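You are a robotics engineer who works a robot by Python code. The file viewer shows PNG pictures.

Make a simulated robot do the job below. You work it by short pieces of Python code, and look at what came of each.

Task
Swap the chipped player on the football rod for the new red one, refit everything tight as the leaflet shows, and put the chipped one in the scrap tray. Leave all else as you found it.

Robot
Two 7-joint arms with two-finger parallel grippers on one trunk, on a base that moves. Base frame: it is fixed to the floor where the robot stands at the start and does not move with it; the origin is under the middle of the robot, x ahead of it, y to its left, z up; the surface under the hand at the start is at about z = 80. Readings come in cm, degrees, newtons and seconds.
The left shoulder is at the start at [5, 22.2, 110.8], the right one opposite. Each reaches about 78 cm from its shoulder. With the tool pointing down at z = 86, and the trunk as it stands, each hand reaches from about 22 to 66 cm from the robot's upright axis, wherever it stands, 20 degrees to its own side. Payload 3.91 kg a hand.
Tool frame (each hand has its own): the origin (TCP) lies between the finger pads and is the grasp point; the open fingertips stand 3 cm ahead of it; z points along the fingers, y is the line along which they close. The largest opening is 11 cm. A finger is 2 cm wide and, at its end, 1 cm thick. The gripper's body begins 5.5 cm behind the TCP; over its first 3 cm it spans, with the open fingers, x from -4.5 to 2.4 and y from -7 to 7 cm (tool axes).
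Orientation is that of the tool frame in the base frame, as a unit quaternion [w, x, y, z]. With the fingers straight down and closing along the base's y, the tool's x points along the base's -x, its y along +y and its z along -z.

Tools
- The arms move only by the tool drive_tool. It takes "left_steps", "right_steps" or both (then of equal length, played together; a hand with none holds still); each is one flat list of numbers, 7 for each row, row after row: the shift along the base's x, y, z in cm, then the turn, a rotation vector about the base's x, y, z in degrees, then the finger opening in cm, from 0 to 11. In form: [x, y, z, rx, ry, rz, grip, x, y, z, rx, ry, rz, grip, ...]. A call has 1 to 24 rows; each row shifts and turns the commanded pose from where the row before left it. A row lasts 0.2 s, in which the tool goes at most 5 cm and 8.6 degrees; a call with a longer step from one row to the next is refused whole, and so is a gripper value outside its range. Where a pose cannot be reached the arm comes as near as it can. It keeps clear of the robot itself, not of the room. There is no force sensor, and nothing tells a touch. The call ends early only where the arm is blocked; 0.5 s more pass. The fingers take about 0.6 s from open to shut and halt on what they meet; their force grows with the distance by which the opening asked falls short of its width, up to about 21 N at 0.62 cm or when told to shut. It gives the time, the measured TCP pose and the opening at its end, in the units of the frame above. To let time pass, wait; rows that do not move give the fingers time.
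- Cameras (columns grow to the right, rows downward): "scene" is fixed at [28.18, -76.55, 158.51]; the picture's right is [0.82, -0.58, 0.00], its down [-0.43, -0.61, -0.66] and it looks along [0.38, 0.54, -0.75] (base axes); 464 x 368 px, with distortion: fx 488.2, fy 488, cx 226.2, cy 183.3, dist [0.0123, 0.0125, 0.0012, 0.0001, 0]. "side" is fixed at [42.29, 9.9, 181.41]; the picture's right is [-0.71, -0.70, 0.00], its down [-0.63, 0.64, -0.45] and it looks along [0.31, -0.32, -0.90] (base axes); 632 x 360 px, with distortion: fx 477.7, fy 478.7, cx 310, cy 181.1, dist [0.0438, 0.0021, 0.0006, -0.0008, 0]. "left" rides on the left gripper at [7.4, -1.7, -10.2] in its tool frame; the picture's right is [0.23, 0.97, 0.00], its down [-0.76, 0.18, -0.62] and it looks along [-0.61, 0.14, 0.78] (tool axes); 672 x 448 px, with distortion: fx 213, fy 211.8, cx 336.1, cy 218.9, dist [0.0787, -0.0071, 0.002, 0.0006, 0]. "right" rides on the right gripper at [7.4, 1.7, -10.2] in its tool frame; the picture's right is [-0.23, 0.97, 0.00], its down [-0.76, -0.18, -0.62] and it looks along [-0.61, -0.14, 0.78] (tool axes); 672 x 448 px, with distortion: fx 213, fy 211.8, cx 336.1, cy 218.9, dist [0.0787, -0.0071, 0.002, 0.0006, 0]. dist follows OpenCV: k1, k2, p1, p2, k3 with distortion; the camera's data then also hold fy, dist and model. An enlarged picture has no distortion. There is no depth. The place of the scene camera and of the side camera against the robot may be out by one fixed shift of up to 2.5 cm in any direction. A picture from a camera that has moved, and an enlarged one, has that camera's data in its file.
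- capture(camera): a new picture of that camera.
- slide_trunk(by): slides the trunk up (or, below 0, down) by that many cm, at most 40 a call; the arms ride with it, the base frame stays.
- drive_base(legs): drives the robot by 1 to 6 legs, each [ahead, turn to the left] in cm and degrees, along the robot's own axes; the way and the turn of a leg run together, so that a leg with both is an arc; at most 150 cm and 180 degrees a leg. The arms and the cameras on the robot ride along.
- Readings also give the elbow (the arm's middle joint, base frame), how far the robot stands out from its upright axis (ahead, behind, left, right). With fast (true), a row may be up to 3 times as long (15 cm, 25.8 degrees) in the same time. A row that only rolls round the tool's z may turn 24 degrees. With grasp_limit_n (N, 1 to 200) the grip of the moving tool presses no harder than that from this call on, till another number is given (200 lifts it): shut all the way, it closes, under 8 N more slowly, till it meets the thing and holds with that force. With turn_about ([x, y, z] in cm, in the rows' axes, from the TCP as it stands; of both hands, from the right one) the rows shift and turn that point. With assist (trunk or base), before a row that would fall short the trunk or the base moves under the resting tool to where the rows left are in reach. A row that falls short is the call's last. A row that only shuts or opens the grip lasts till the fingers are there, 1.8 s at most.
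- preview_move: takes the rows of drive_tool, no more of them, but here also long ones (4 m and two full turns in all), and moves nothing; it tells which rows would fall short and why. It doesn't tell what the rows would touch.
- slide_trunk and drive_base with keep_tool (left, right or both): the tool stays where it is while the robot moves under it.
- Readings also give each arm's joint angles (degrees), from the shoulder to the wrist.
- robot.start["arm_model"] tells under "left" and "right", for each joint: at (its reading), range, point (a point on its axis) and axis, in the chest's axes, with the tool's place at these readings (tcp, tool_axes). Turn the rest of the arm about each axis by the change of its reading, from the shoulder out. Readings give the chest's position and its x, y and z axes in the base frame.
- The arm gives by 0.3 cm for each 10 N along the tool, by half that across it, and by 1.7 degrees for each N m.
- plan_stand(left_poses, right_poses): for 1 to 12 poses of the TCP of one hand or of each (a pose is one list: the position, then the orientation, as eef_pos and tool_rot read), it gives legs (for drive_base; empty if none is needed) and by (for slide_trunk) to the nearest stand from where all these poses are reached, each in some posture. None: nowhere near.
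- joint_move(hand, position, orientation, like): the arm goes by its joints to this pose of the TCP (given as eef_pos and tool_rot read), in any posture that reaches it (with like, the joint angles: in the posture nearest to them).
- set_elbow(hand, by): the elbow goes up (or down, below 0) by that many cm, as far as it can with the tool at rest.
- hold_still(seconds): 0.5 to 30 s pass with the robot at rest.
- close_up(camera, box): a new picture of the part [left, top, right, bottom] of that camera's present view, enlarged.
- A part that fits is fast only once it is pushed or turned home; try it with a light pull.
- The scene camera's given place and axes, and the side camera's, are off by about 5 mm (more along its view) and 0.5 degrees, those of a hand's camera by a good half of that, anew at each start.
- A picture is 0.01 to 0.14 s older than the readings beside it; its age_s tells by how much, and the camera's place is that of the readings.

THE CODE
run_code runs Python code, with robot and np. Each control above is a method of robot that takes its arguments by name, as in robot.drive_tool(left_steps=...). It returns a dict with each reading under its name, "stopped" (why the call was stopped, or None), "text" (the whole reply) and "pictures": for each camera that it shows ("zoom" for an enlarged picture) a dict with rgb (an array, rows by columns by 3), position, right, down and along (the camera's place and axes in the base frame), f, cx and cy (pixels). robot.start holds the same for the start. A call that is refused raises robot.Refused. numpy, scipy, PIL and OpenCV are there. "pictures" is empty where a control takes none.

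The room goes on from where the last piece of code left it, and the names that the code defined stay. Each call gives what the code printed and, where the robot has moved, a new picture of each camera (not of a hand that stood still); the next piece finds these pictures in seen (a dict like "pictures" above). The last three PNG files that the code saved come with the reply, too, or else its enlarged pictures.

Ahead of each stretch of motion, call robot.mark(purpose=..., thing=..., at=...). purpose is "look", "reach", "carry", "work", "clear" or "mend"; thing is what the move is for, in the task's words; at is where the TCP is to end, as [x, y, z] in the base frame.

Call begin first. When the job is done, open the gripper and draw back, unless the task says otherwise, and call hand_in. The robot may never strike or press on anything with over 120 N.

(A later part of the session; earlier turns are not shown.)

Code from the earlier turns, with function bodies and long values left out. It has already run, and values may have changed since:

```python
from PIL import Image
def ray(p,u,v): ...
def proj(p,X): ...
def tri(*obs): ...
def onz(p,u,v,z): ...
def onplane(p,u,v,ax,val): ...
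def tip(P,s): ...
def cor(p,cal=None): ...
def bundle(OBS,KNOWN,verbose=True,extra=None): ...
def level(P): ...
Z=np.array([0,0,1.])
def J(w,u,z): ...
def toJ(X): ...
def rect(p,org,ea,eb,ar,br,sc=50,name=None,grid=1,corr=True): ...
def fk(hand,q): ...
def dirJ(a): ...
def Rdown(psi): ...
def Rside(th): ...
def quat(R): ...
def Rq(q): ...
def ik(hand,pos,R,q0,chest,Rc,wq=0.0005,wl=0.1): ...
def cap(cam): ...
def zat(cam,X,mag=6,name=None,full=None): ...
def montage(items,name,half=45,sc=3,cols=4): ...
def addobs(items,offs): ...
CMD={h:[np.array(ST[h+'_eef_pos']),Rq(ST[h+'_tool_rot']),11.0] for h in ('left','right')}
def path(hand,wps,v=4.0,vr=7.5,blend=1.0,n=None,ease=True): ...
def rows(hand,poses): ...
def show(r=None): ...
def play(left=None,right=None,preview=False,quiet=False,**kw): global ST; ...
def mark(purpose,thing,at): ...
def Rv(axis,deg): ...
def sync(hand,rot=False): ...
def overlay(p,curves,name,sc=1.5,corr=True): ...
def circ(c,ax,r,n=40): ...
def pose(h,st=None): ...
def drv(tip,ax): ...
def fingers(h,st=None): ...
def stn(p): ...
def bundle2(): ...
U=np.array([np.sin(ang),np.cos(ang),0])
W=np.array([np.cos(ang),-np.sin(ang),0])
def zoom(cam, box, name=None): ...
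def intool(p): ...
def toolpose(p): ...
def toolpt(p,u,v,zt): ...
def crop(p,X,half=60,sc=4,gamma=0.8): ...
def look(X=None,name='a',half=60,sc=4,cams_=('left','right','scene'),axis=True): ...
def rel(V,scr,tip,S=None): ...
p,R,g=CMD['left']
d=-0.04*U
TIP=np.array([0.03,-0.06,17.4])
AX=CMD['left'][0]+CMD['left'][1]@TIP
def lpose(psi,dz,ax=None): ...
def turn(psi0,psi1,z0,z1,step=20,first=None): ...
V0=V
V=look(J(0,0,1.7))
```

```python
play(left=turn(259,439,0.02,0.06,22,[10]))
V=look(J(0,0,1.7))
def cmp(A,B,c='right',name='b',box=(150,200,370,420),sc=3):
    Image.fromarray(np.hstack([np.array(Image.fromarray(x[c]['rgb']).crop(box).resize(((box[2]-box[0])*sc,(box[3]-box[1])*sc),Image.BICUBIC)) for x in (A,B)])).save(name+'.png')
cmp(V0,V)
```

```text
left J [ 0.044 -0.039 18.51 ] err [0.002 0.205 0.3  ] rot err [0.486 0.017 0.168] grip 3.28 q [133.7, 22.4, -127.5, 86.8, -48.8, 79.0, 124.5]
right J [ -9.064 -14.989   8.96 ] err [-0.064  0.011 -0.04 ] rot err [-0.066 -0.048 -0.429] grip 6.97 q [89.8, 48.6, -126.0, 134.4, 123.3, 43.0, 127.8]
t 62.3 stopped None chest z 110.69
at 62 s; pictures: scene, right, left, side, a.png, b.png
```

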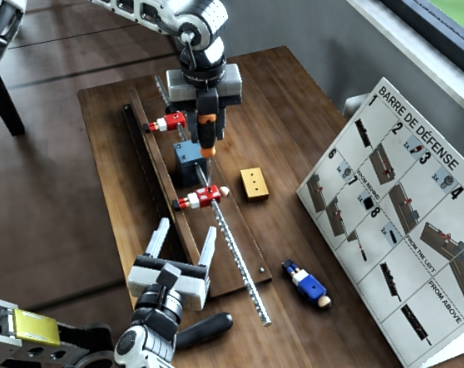

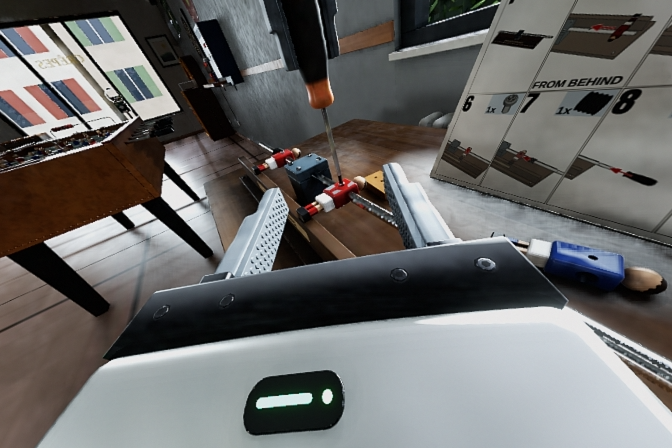

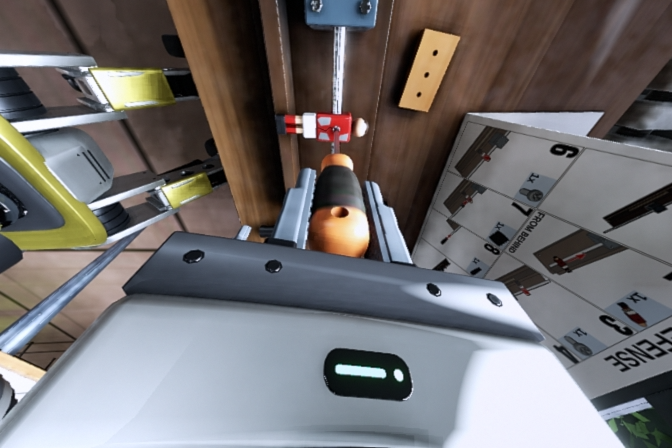

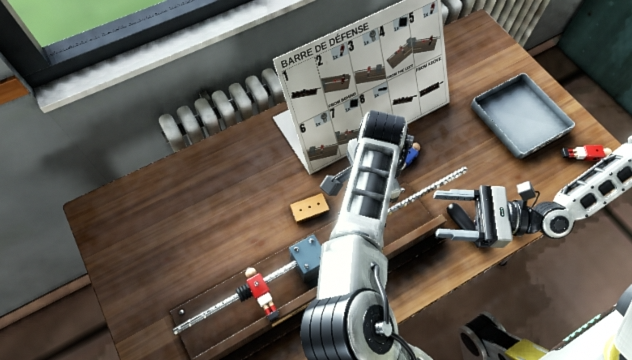

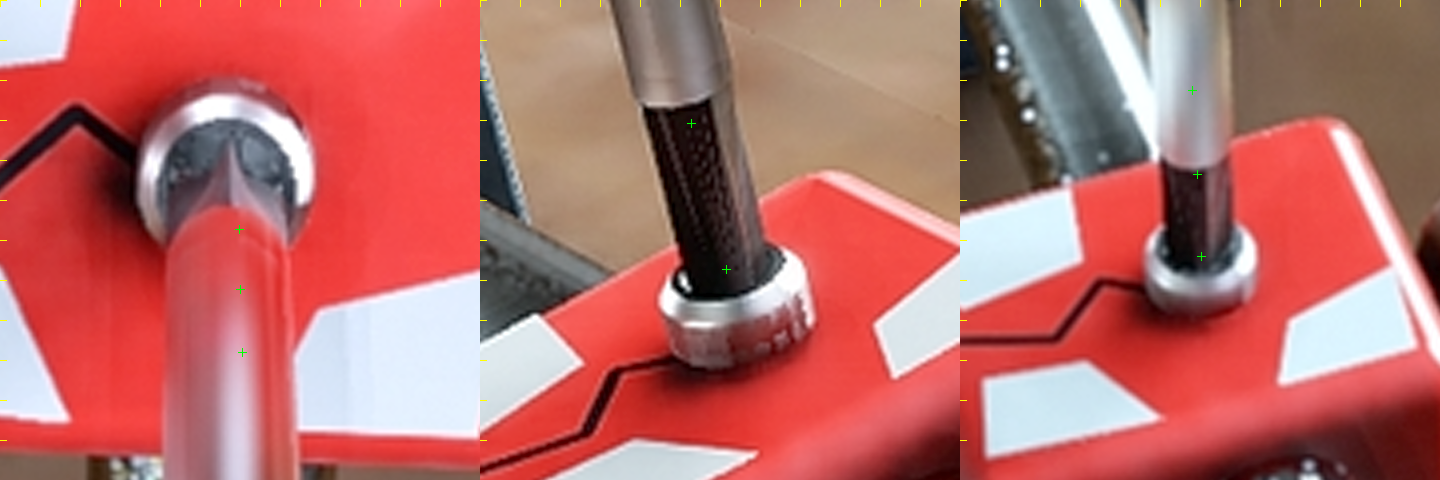

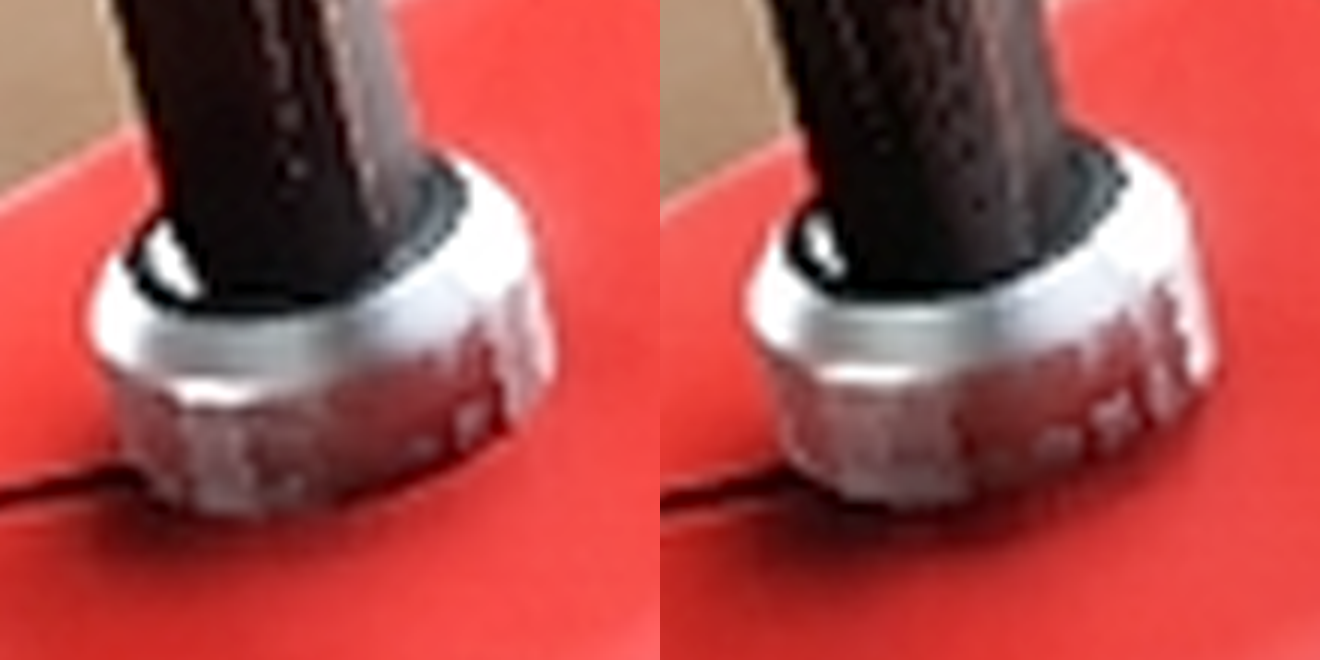

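```python
ZS=0.05
def back(psi0,psi1,zs,lift=0.8):
    return [lpose(psi0,zs+0.45),lpose(psi0,zs+lift),lpose(psi0,zs+lift)]+turn(psi0,psi1,zs+lift,zs+lift,23.5,[12])
play(left=back(439,169,ZS))
V=look(J(0,0,1.7))
```

```text
left J [ 0.171 -0.088 18.94 ] err [ 0.141  0.062 -0.06 ] rot err [ 0.004 -0.115 -0.067] grip 3.28 q [111.0, 30.1, -92.1, 86.3, -72.5, 99.5, -134.9]
right J [ -9.031 -14.96    8.97 ] err [-0.031  0.04  -0.03 ] rot err [-0.066 -0.048 -0.429] grip 6.97 q [90.1, 48.7, -126.0, 134.6, 123.6, 42.9, 127.7]
t 65.7 stopped None chest z 110.49
at 66 s; pictures: scene, left, side, a.png
```

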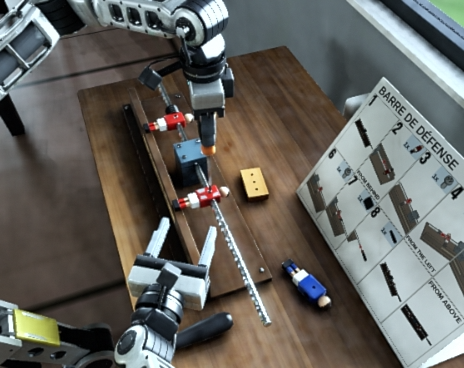

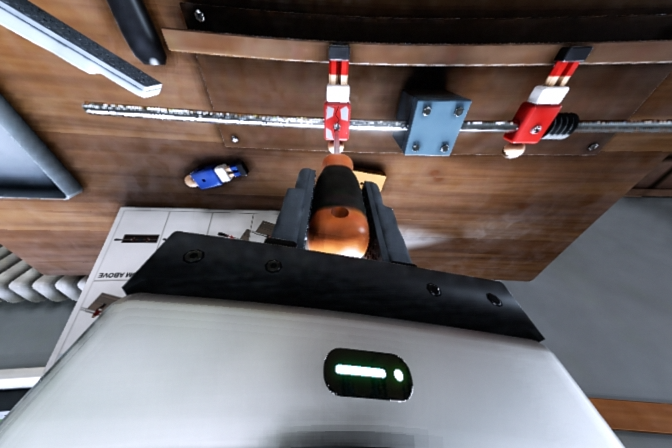

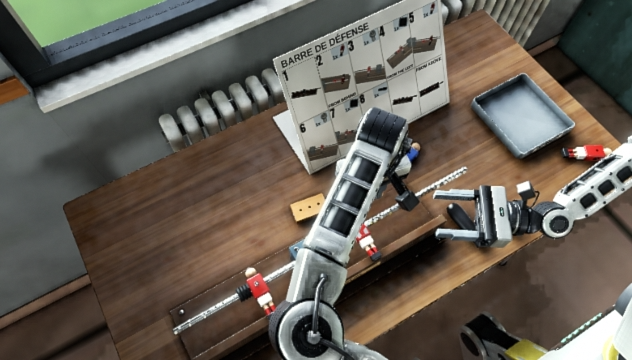

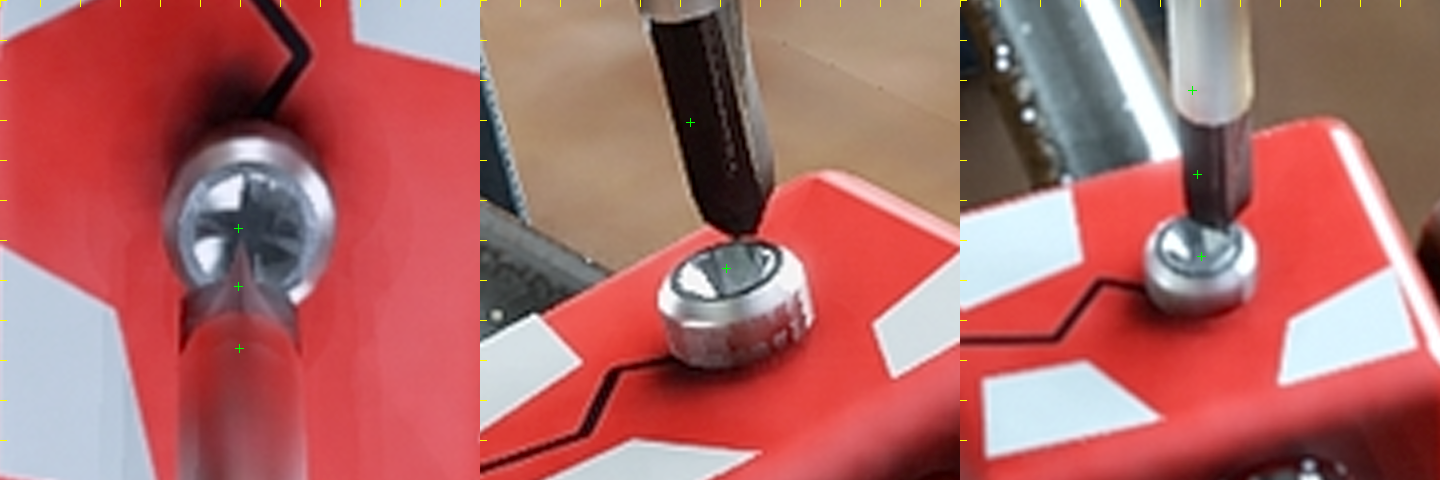

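```python
print(rel(V,{'left':(249,226),'right':(246,270),'scene':(240,245)},{'left':(241,None),'right':(266,236),'scene':(258,230)},J(0,0,1.55)))
AX0=AX.copy()
def lp(psi,dz,off=(0,0)): return lpose(psi,dz,AX0+off[0]*W+off[1]*U)
def sweep(psi0,psi1,z0,z1,o0=(0,0),o1=(0,0),step=22,first=(8,15)):
    d=psi1-psi0; pre=list(first); rest=abs(d)-sum(pre); n=max(1,int(np.ceil(rest/step))); a=np.cumsum(pre+[rest/n]*n)/abs(d)
    return [lp(psi0+d*t,z0+(z1-z0)*t,np.array(o0)+(np.array(o1)-o0)*t) for t in a]
off=(-0.16,0.04)
play(left=[lp(163,ZS+0.7,off),lp(163,ZS+0.35,off),lp(163,ZS+0.1,off),lp(163,ZS,off)])
V=look(J(0,0,1.7))
```

```text
(array([ 0.156, -0.039,  1.717]), array([-0.  , -0.01,  0.  ,  0.01, -0.  ]))
left J [-0.238 -0.105 18.4  ] err [-0.114  0.009  0.2  ] rot err [ 0.223 -0.348  0.264] grip 3.28 q [110.1, 30.5, -91.6, 87.4, -73.3, 99.3, -139.9]
right J [ -9.067 -14.98    8.97 ] err [-0.067  0.02  -0.03 ] rot err [-0.066 -0.048 -0.278] grip 6.97 q [90.1, 48.7, -126.0, 134.6, 123.6, 42.9, 127.7]
t 66.6 stopped None chest z 110.5
at 67 s; pictures: scene, left, side, a.png
```

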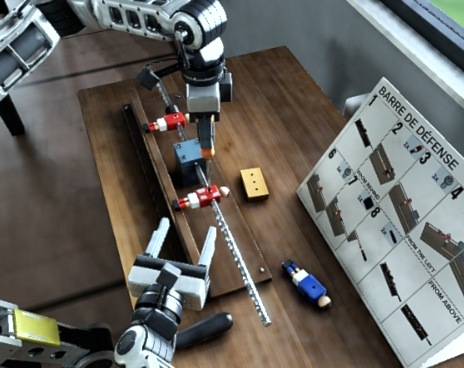

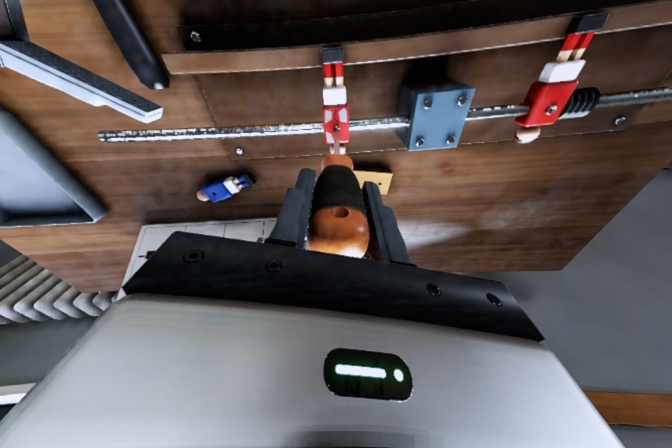

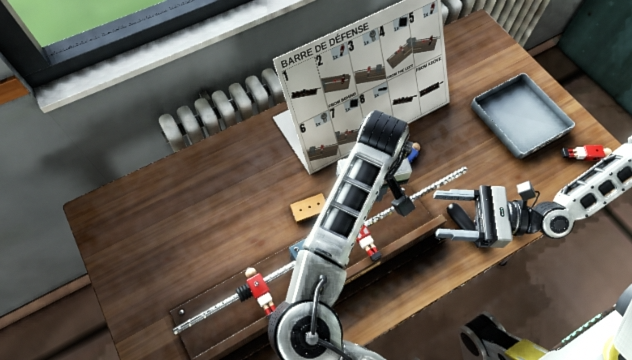

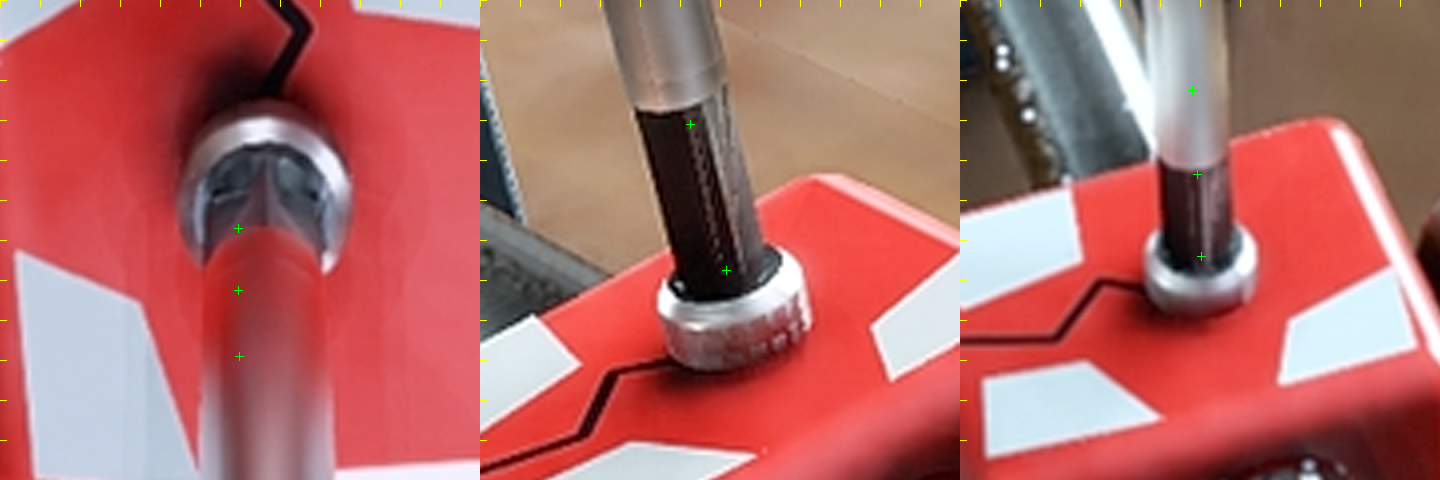

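```python
play(left=sweep(163,439,ZS,ZS+0.055,off,(-0.05,0)),quiet=True); ZS+=0.055
V1=look(J(0,0,1.7),'a')
o1=(-0.05,0)
play(left=[lp(439,ZS+0.45,o1),lp(439,ZS+0.8,o1)])
V=look(J(0,0,1.7),'b')
```

```text
left J [-0.315 -0.322 19.02 ] err [-0.307 -0.078 -0.035] rot err [ 0.006 -0.162 -0.184] grip 3.28 q [133.0, 23.5, -125.1, 87.1, -50.1, 80.4, 125.2]
right J [ -9.038 -14.972   8.98 ] err [-0.038  0.028 -0.02 ] rot err [-0.066 -0.048 -0.278] grip 6.97 q [89.8, 48.6, -126.0, 134.4, 123.2, 43.0, 127.8]
t 70.6 stopped None chest z 110.81
at 71 s; pictures: scene, right, left, side, a.png, b.png
```

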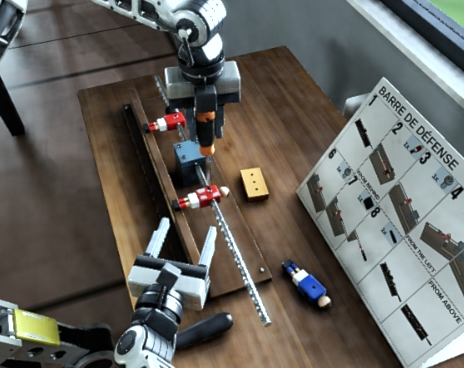

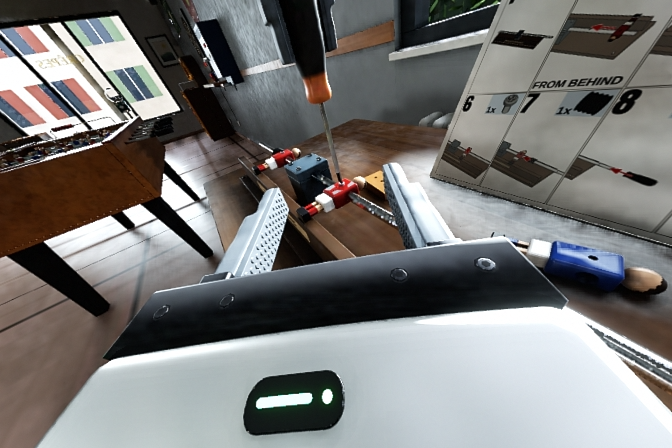

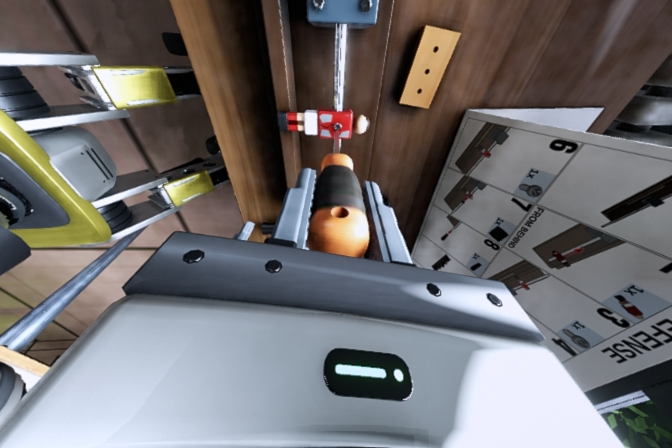

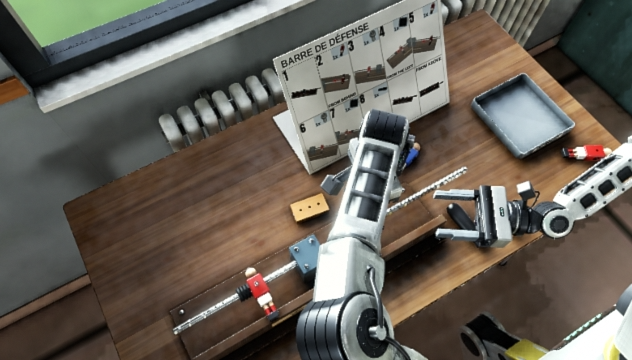

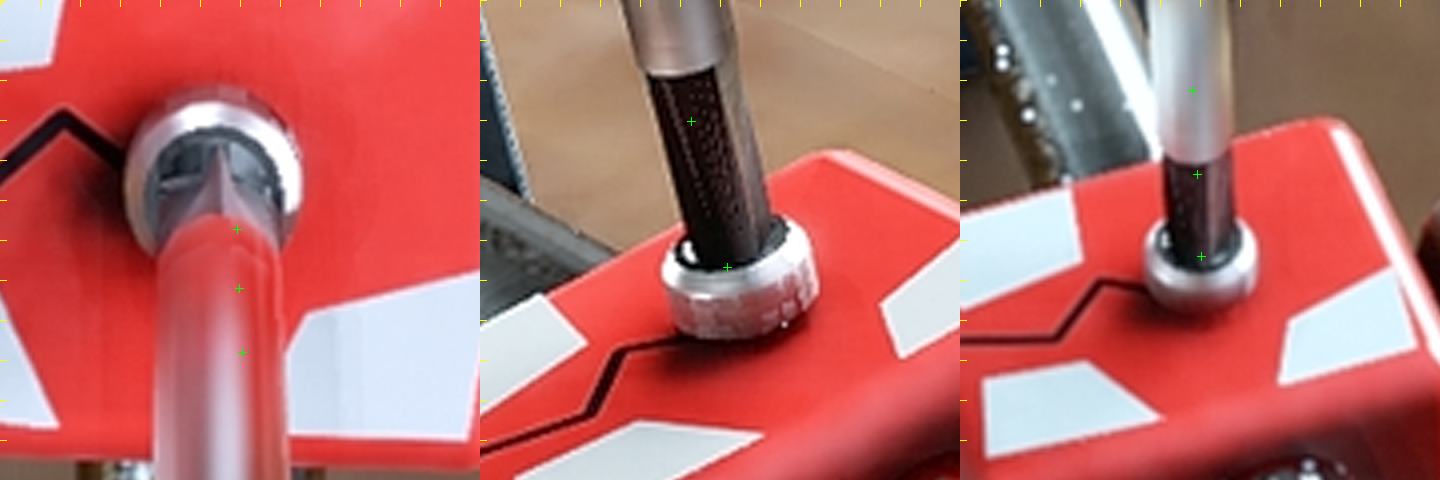

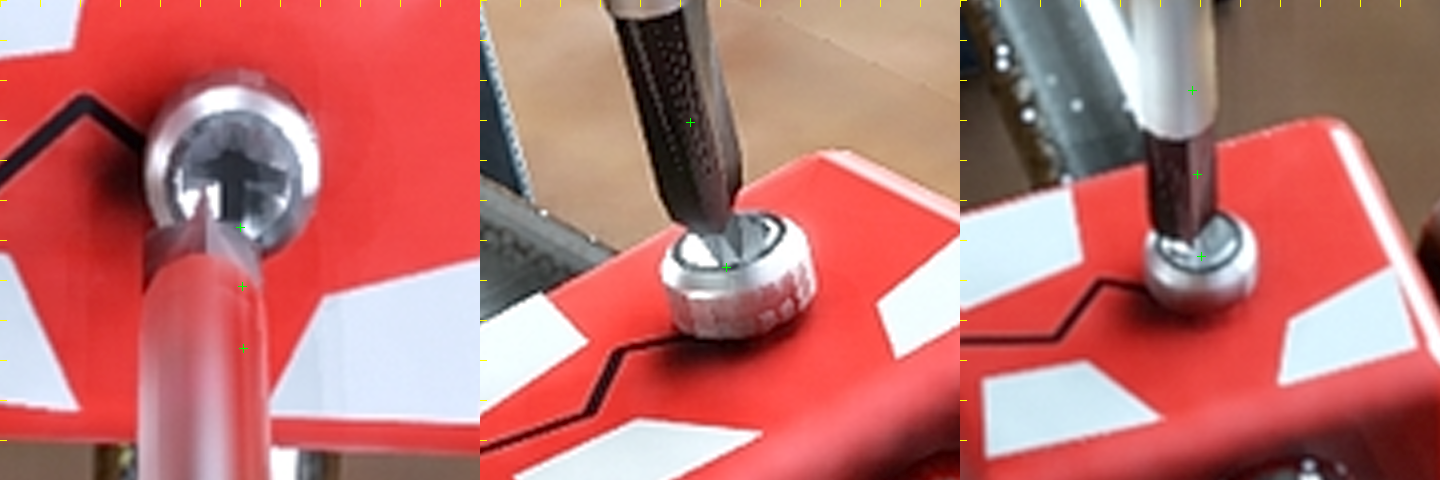

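```python
TIPn=np.array([-0.08,-0.03,17.4]); AX0=AX0+Rdown(169)@(TIPn-TIP); TIP=TIPn
pl=sweep(439,163,ZS+0.85,ZS+0.85,(0,0),(-0.06,0),23.5,(12,)); pl+=[lp(163,ZS+0.75,(-0.06,0))]
play(left=pl)
V=look(J(0,0,1.7))
```

```text
Traceback (most recent call last):
  File "code62", line 4, in <module>
    play(left=pl)
    ~~~~^^^^^^^^^
  File "code21", line 43, in play
    ST=robot.drive_tool(**a,**kw)
Refused: row 1 steps farther than a row can; nothing moved
at 71 s; pictures: scene, side
```

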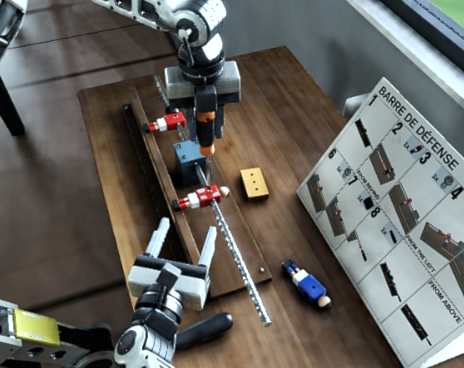

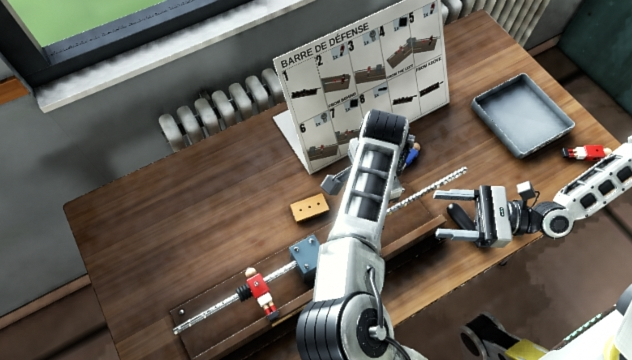

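```python
pl=sweep(439,163,ZS+0.85,ZS+0.85,(0,0),(-0.06,0),23.5,(8,)); pl+=[lp(163,ZS+0.75,(-0.06,0))]
play(left=pl)
V=look(J(0,0,1.7))
```

```text
left J [-0.172 -0.16  18.94 ] err [-0.147 -0.017 -0.065] rot err [-0.113  0.117  0.122] grip 3.28 q [110.1, 30.4, -91.1, 86.8, -72.8, 99.8, -140.2]
right J [ -9.031 -14.96    8.96 ] err [-0.031  0.04  -0.04 ] rot err [-0.113  0.018 -0.098] grip 6.97 q [89.8, 48.6, -126.0, 134.4, 123.2, 43.0, 127.8]
t 73.7 stopped None chest z 110.66
at 74 s; pictures: scene, right, left, side, a.png
```

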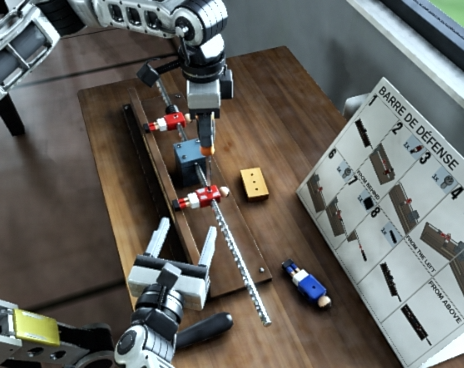

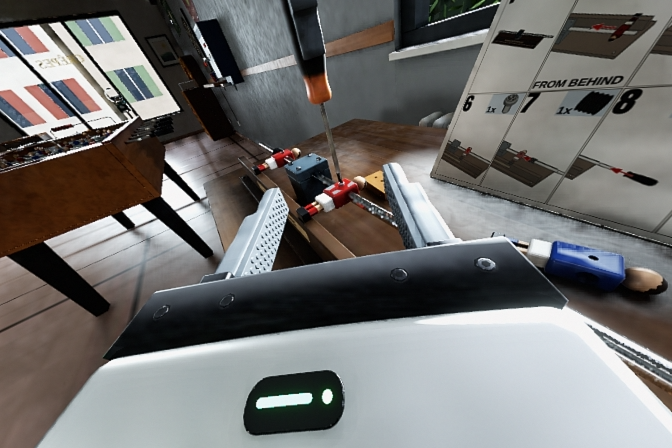

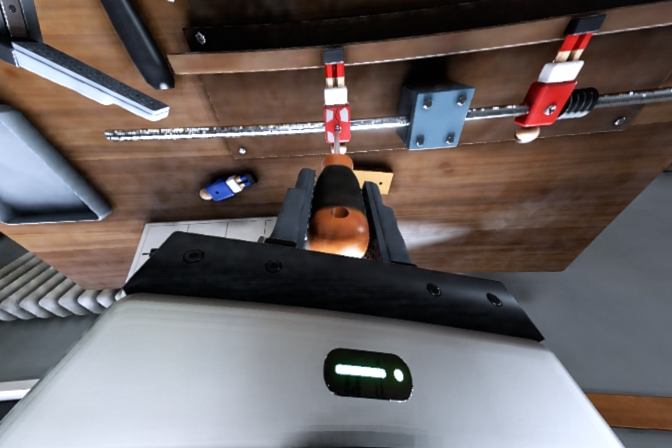

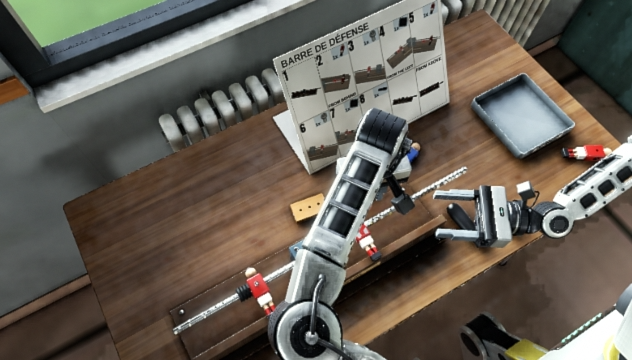

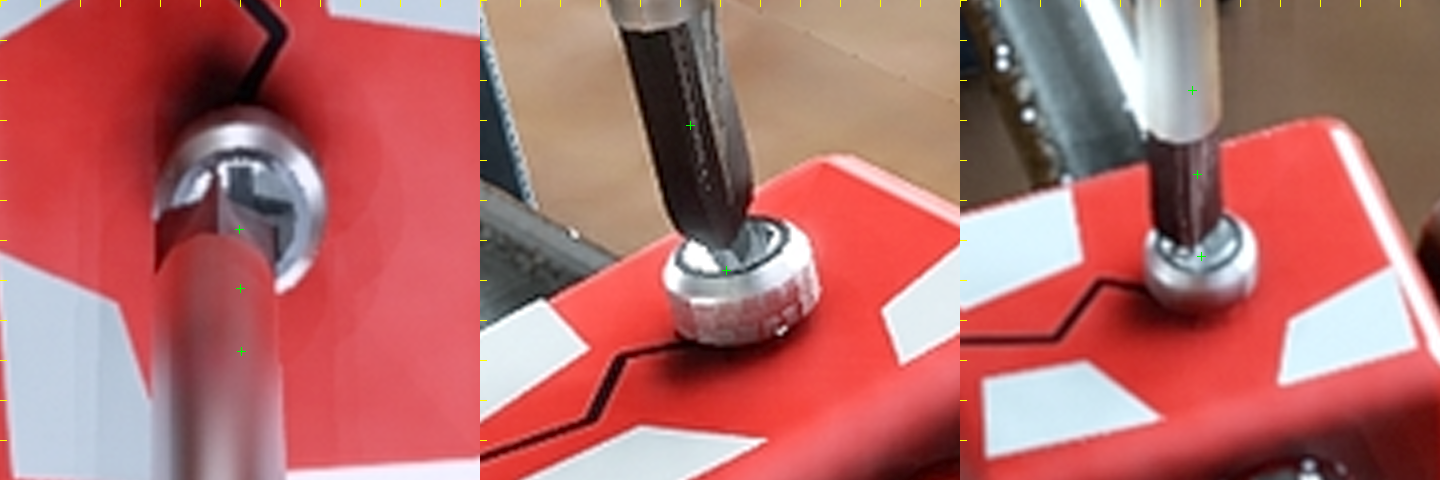

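```python
ZS+=0.08
off=(0.05,0.11)
play(left=[lp(163,ZS+0.68,off),lp(163,ZS+0.4,off),lp(163,ZS+0.12,off),lp(163,ZS,off)],quiet=True)
V1=look(J(0,0,1.7),'a')
```

```text
at 75 s; pictures: scene, right, left, side, a.png
```

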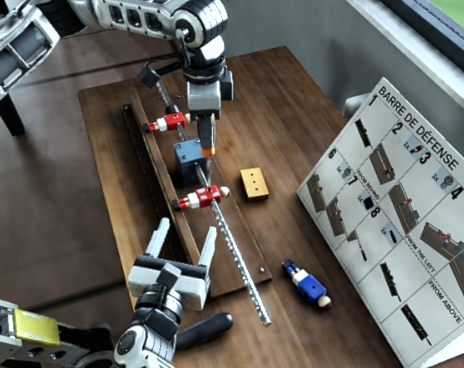

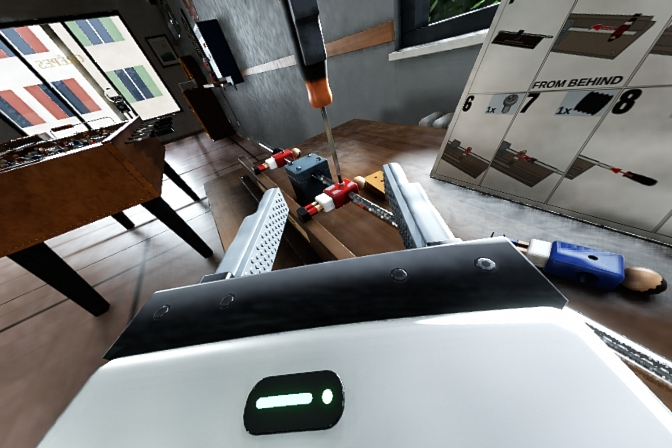

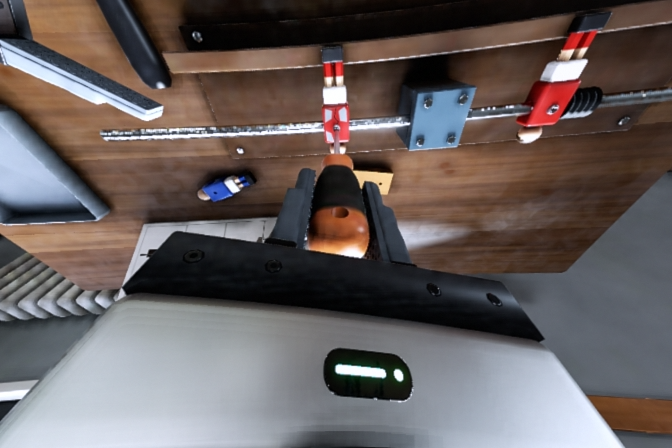

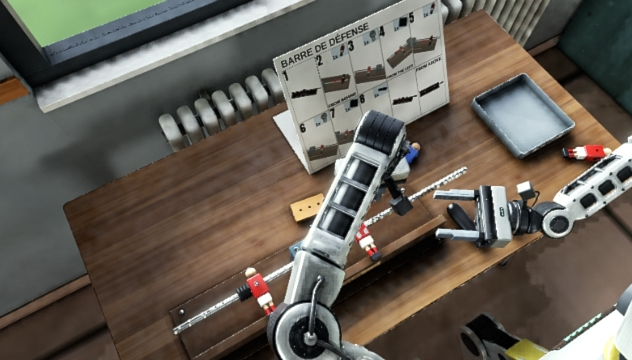

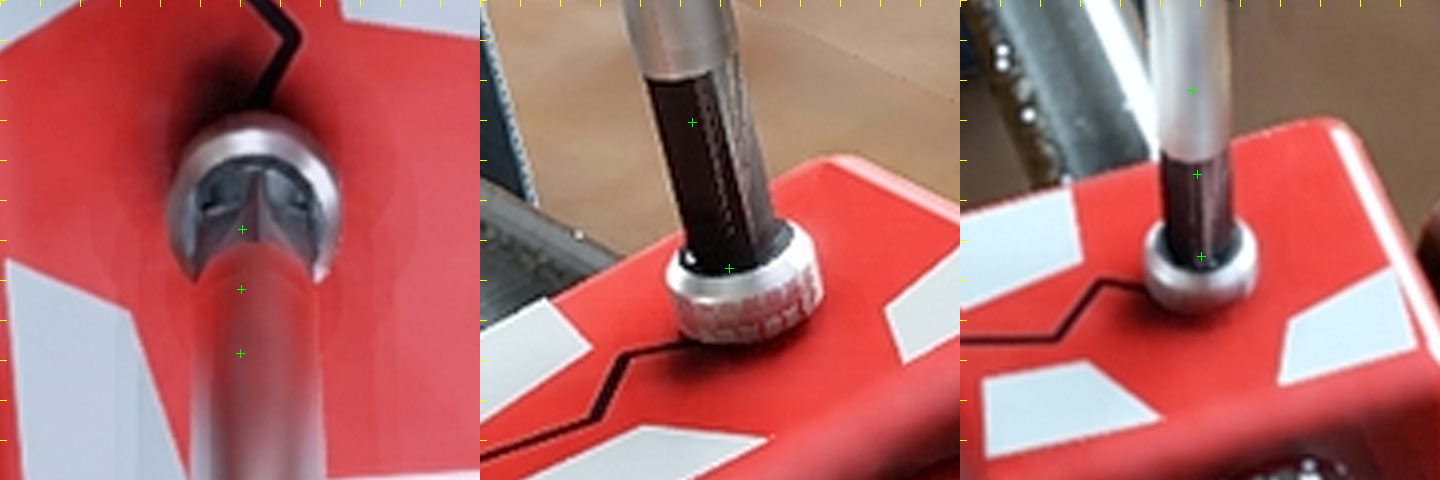

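```python
o1=(0.02,0.03)
play(left=sweep(163,439,ZS,ZS+0.06,off,o1),quiet=True); ZS+=0.06
V1=look(J(0,0,1.7),'a')
play(left=[lp(439,ZS+0.4,o1),lp(439,ZS+0.75,o1)])
V=look(J(0,0,1.7),'b')
```

```text
left J [ 0.111 -0.094 18.9  ] err [-0.057 -0.002 -0.245] rot err [0.162 0.006 0.071] grip 3.28 q [131.0, 24.4, -122.7, 86.3, -52.3, 82.0, 126.2]
right J [ -9.028 -14.969   8.97 ] err [-0.028  0.031 -0.03 ] rot err [-0.179 -0.03  -0.173] grip 6.97 q [89.7, 48.6, -126.1, 134.3, 123.1, 43.0, 127.8]
t 79.1 stopped None chest z 110.81
at 79 s; pictures: scene, right, left, side, a.png, b.png
```

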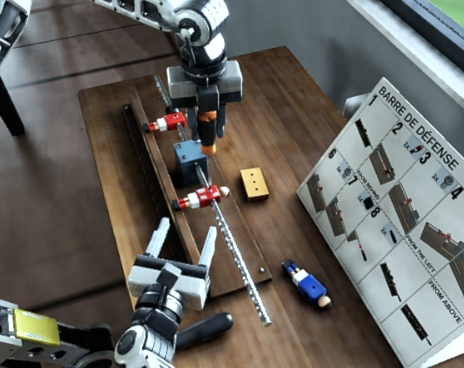

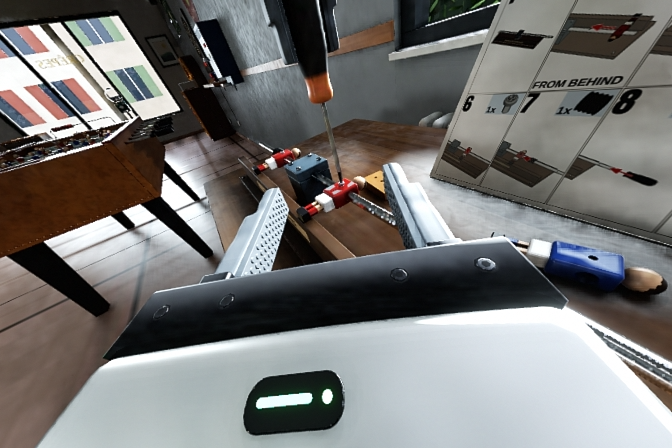

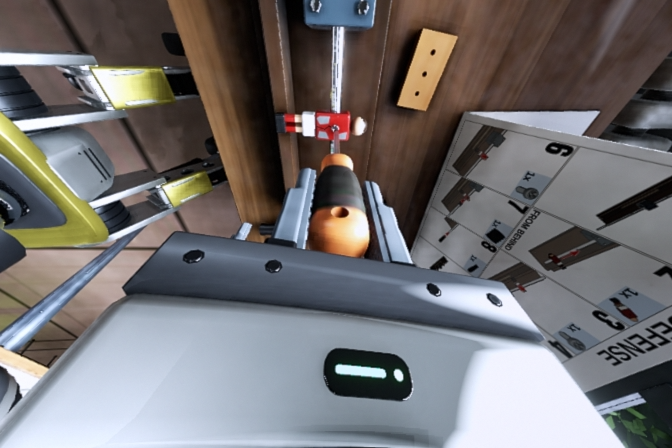

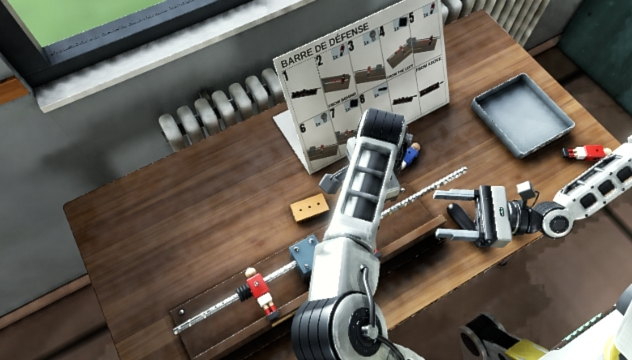

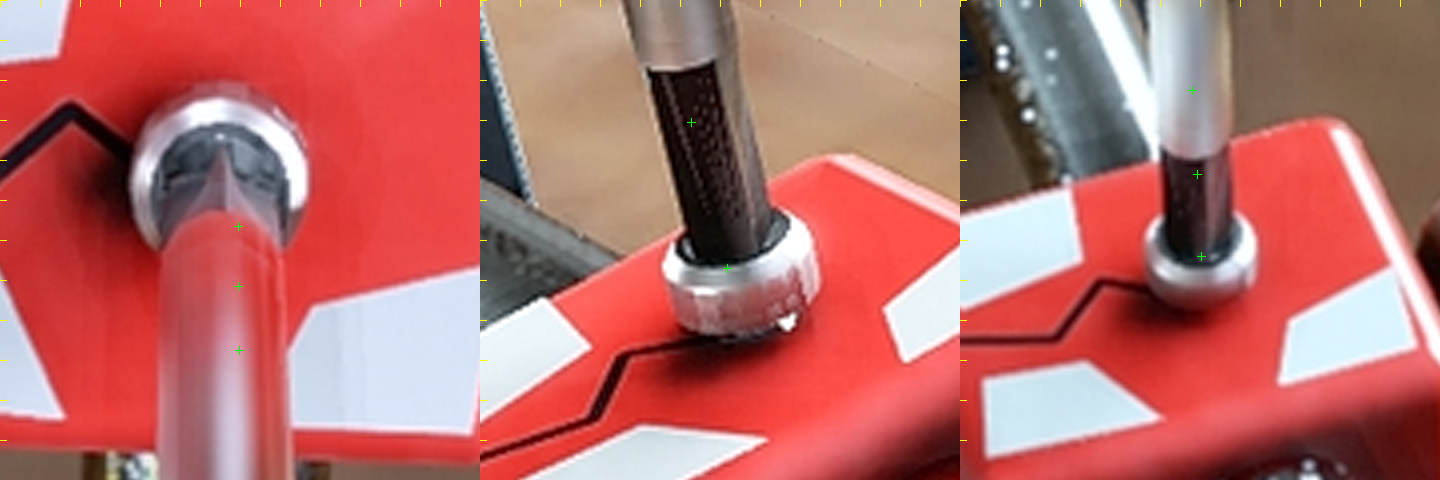

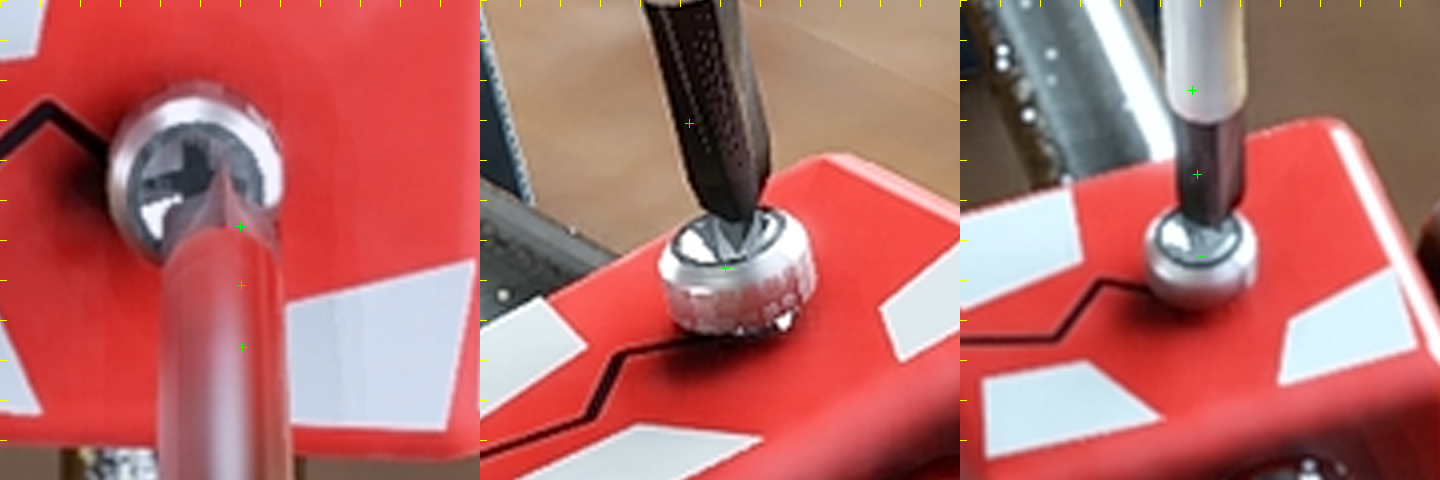

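```python
def windback(psi0,psi1,o0,o1,lift=0.95):
    return sweep(psi0,psi1,ZS+lift,ZS+lift,o0,o1,23.5,(8,))+[lp(psi1,ZS+lift-0.1,o1)]
off=(0,0.06)
play(left=windback(439,163,o1,off))
V=look(J(0,0,1.7))
```

```text
left J [ 0.051 -0.027 19.   ] err [ 0.016  0.055 -0.245] rot err [-0.115  0.002  0.153] grip 3.28 q [109.6, 30.3, -90.0, 86.4, -73.5, 100.8, -140.4]
right J [ -9.028 -14.969   8.96 ] err [-0.028  0.031 -0.04 ] rot err [-0.179 -0.03  -0.173] grip 6.97 q [90.0, 48.6, -126.0, 134.5, 123.5, 43.0, 127.7]
t 82.3 stopped None chest z 110.67
at 82 s; pictures: scene, right, left, side, a.png
```

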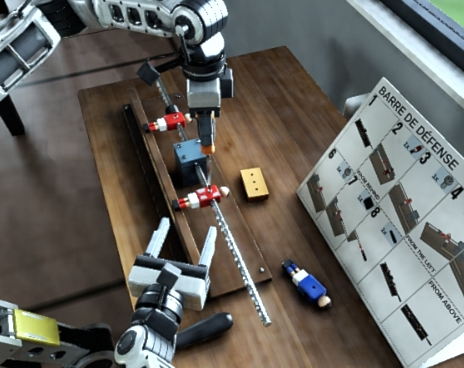

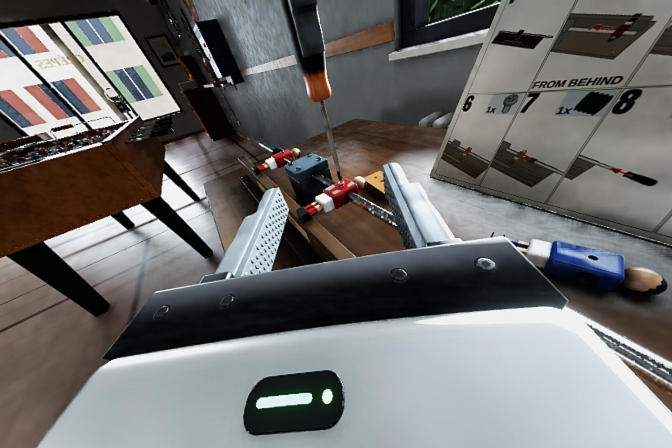

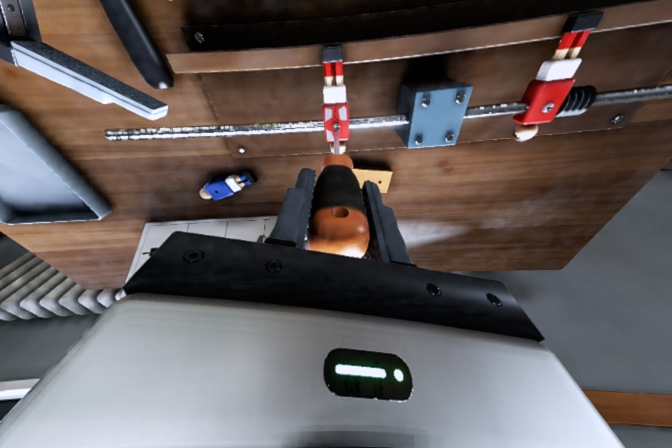

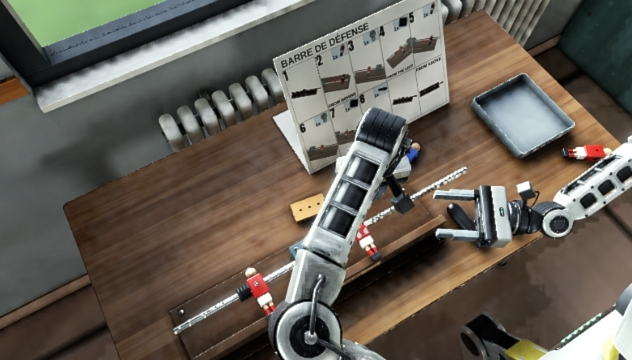

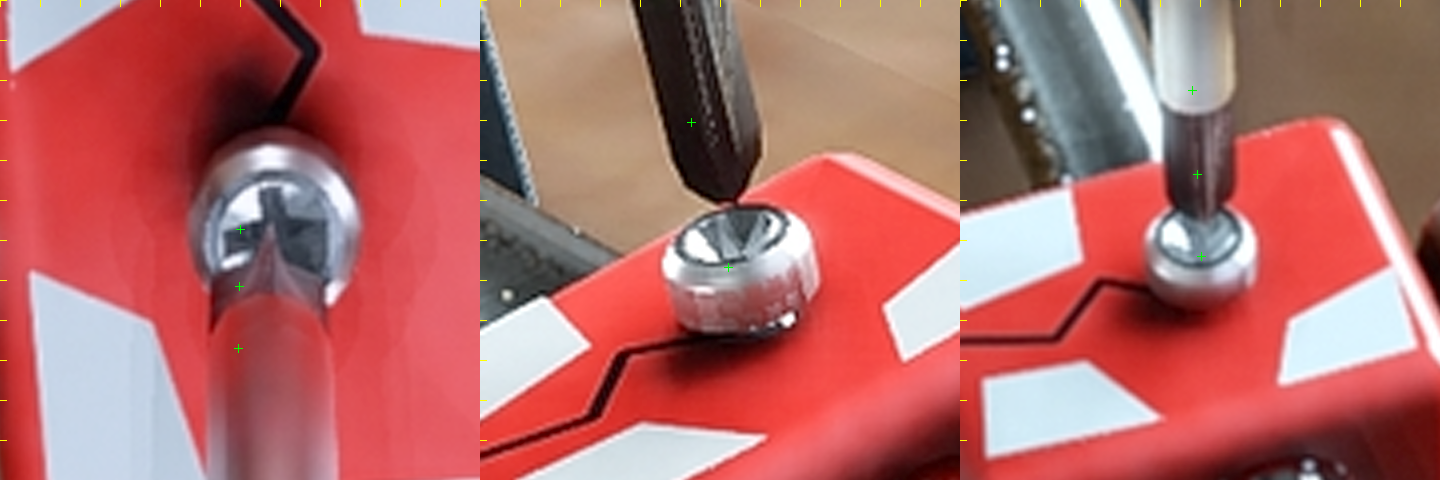

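```python
ZS+=0.08
def seat(psi,off): return [lp(psi,ZS+0.55,off),lp(psi,ZS+0.25,off),lp(psi,ZS+0.05,off),lp(psi,ZS,off)]
off=(0,0.08); o1=(-0.04,0.03)
play(left=seat(163,off)+sweep(163,439,ZS,ZS+0.06,off,o1),quiet=True); ZS+=0.06
V1=look(J(0,0,1.7),'a')
play(left=[lp(439,ZS+0.4,o1),lp(439,ZS+0.8,o1)])
V=look(J(0,0,1.7),'b')
```

```text
left J [ 0.095 -0.036 18.98 ] err [-0.012  0.056 -0.355] rot err [ 0.09  -0.24   0.071] grip 3.28 q [131.2, 24.7, -122.2, 86.3, -52.3, 82.5, 126.2]
right J [ -9.028 -14.969   8.97 ] err [-0.028  0.031 -0.03 ] rot err [-0.066 -0.048 -0.429] grip 6.97 q [90.0, 48.6, -126.0, 134.5, 123.5, 42.9, 127.7]
t 87.0 stopped None chest z 110.68
at 87 s; pictures: scene, right, left, side, a.png, b.png
```

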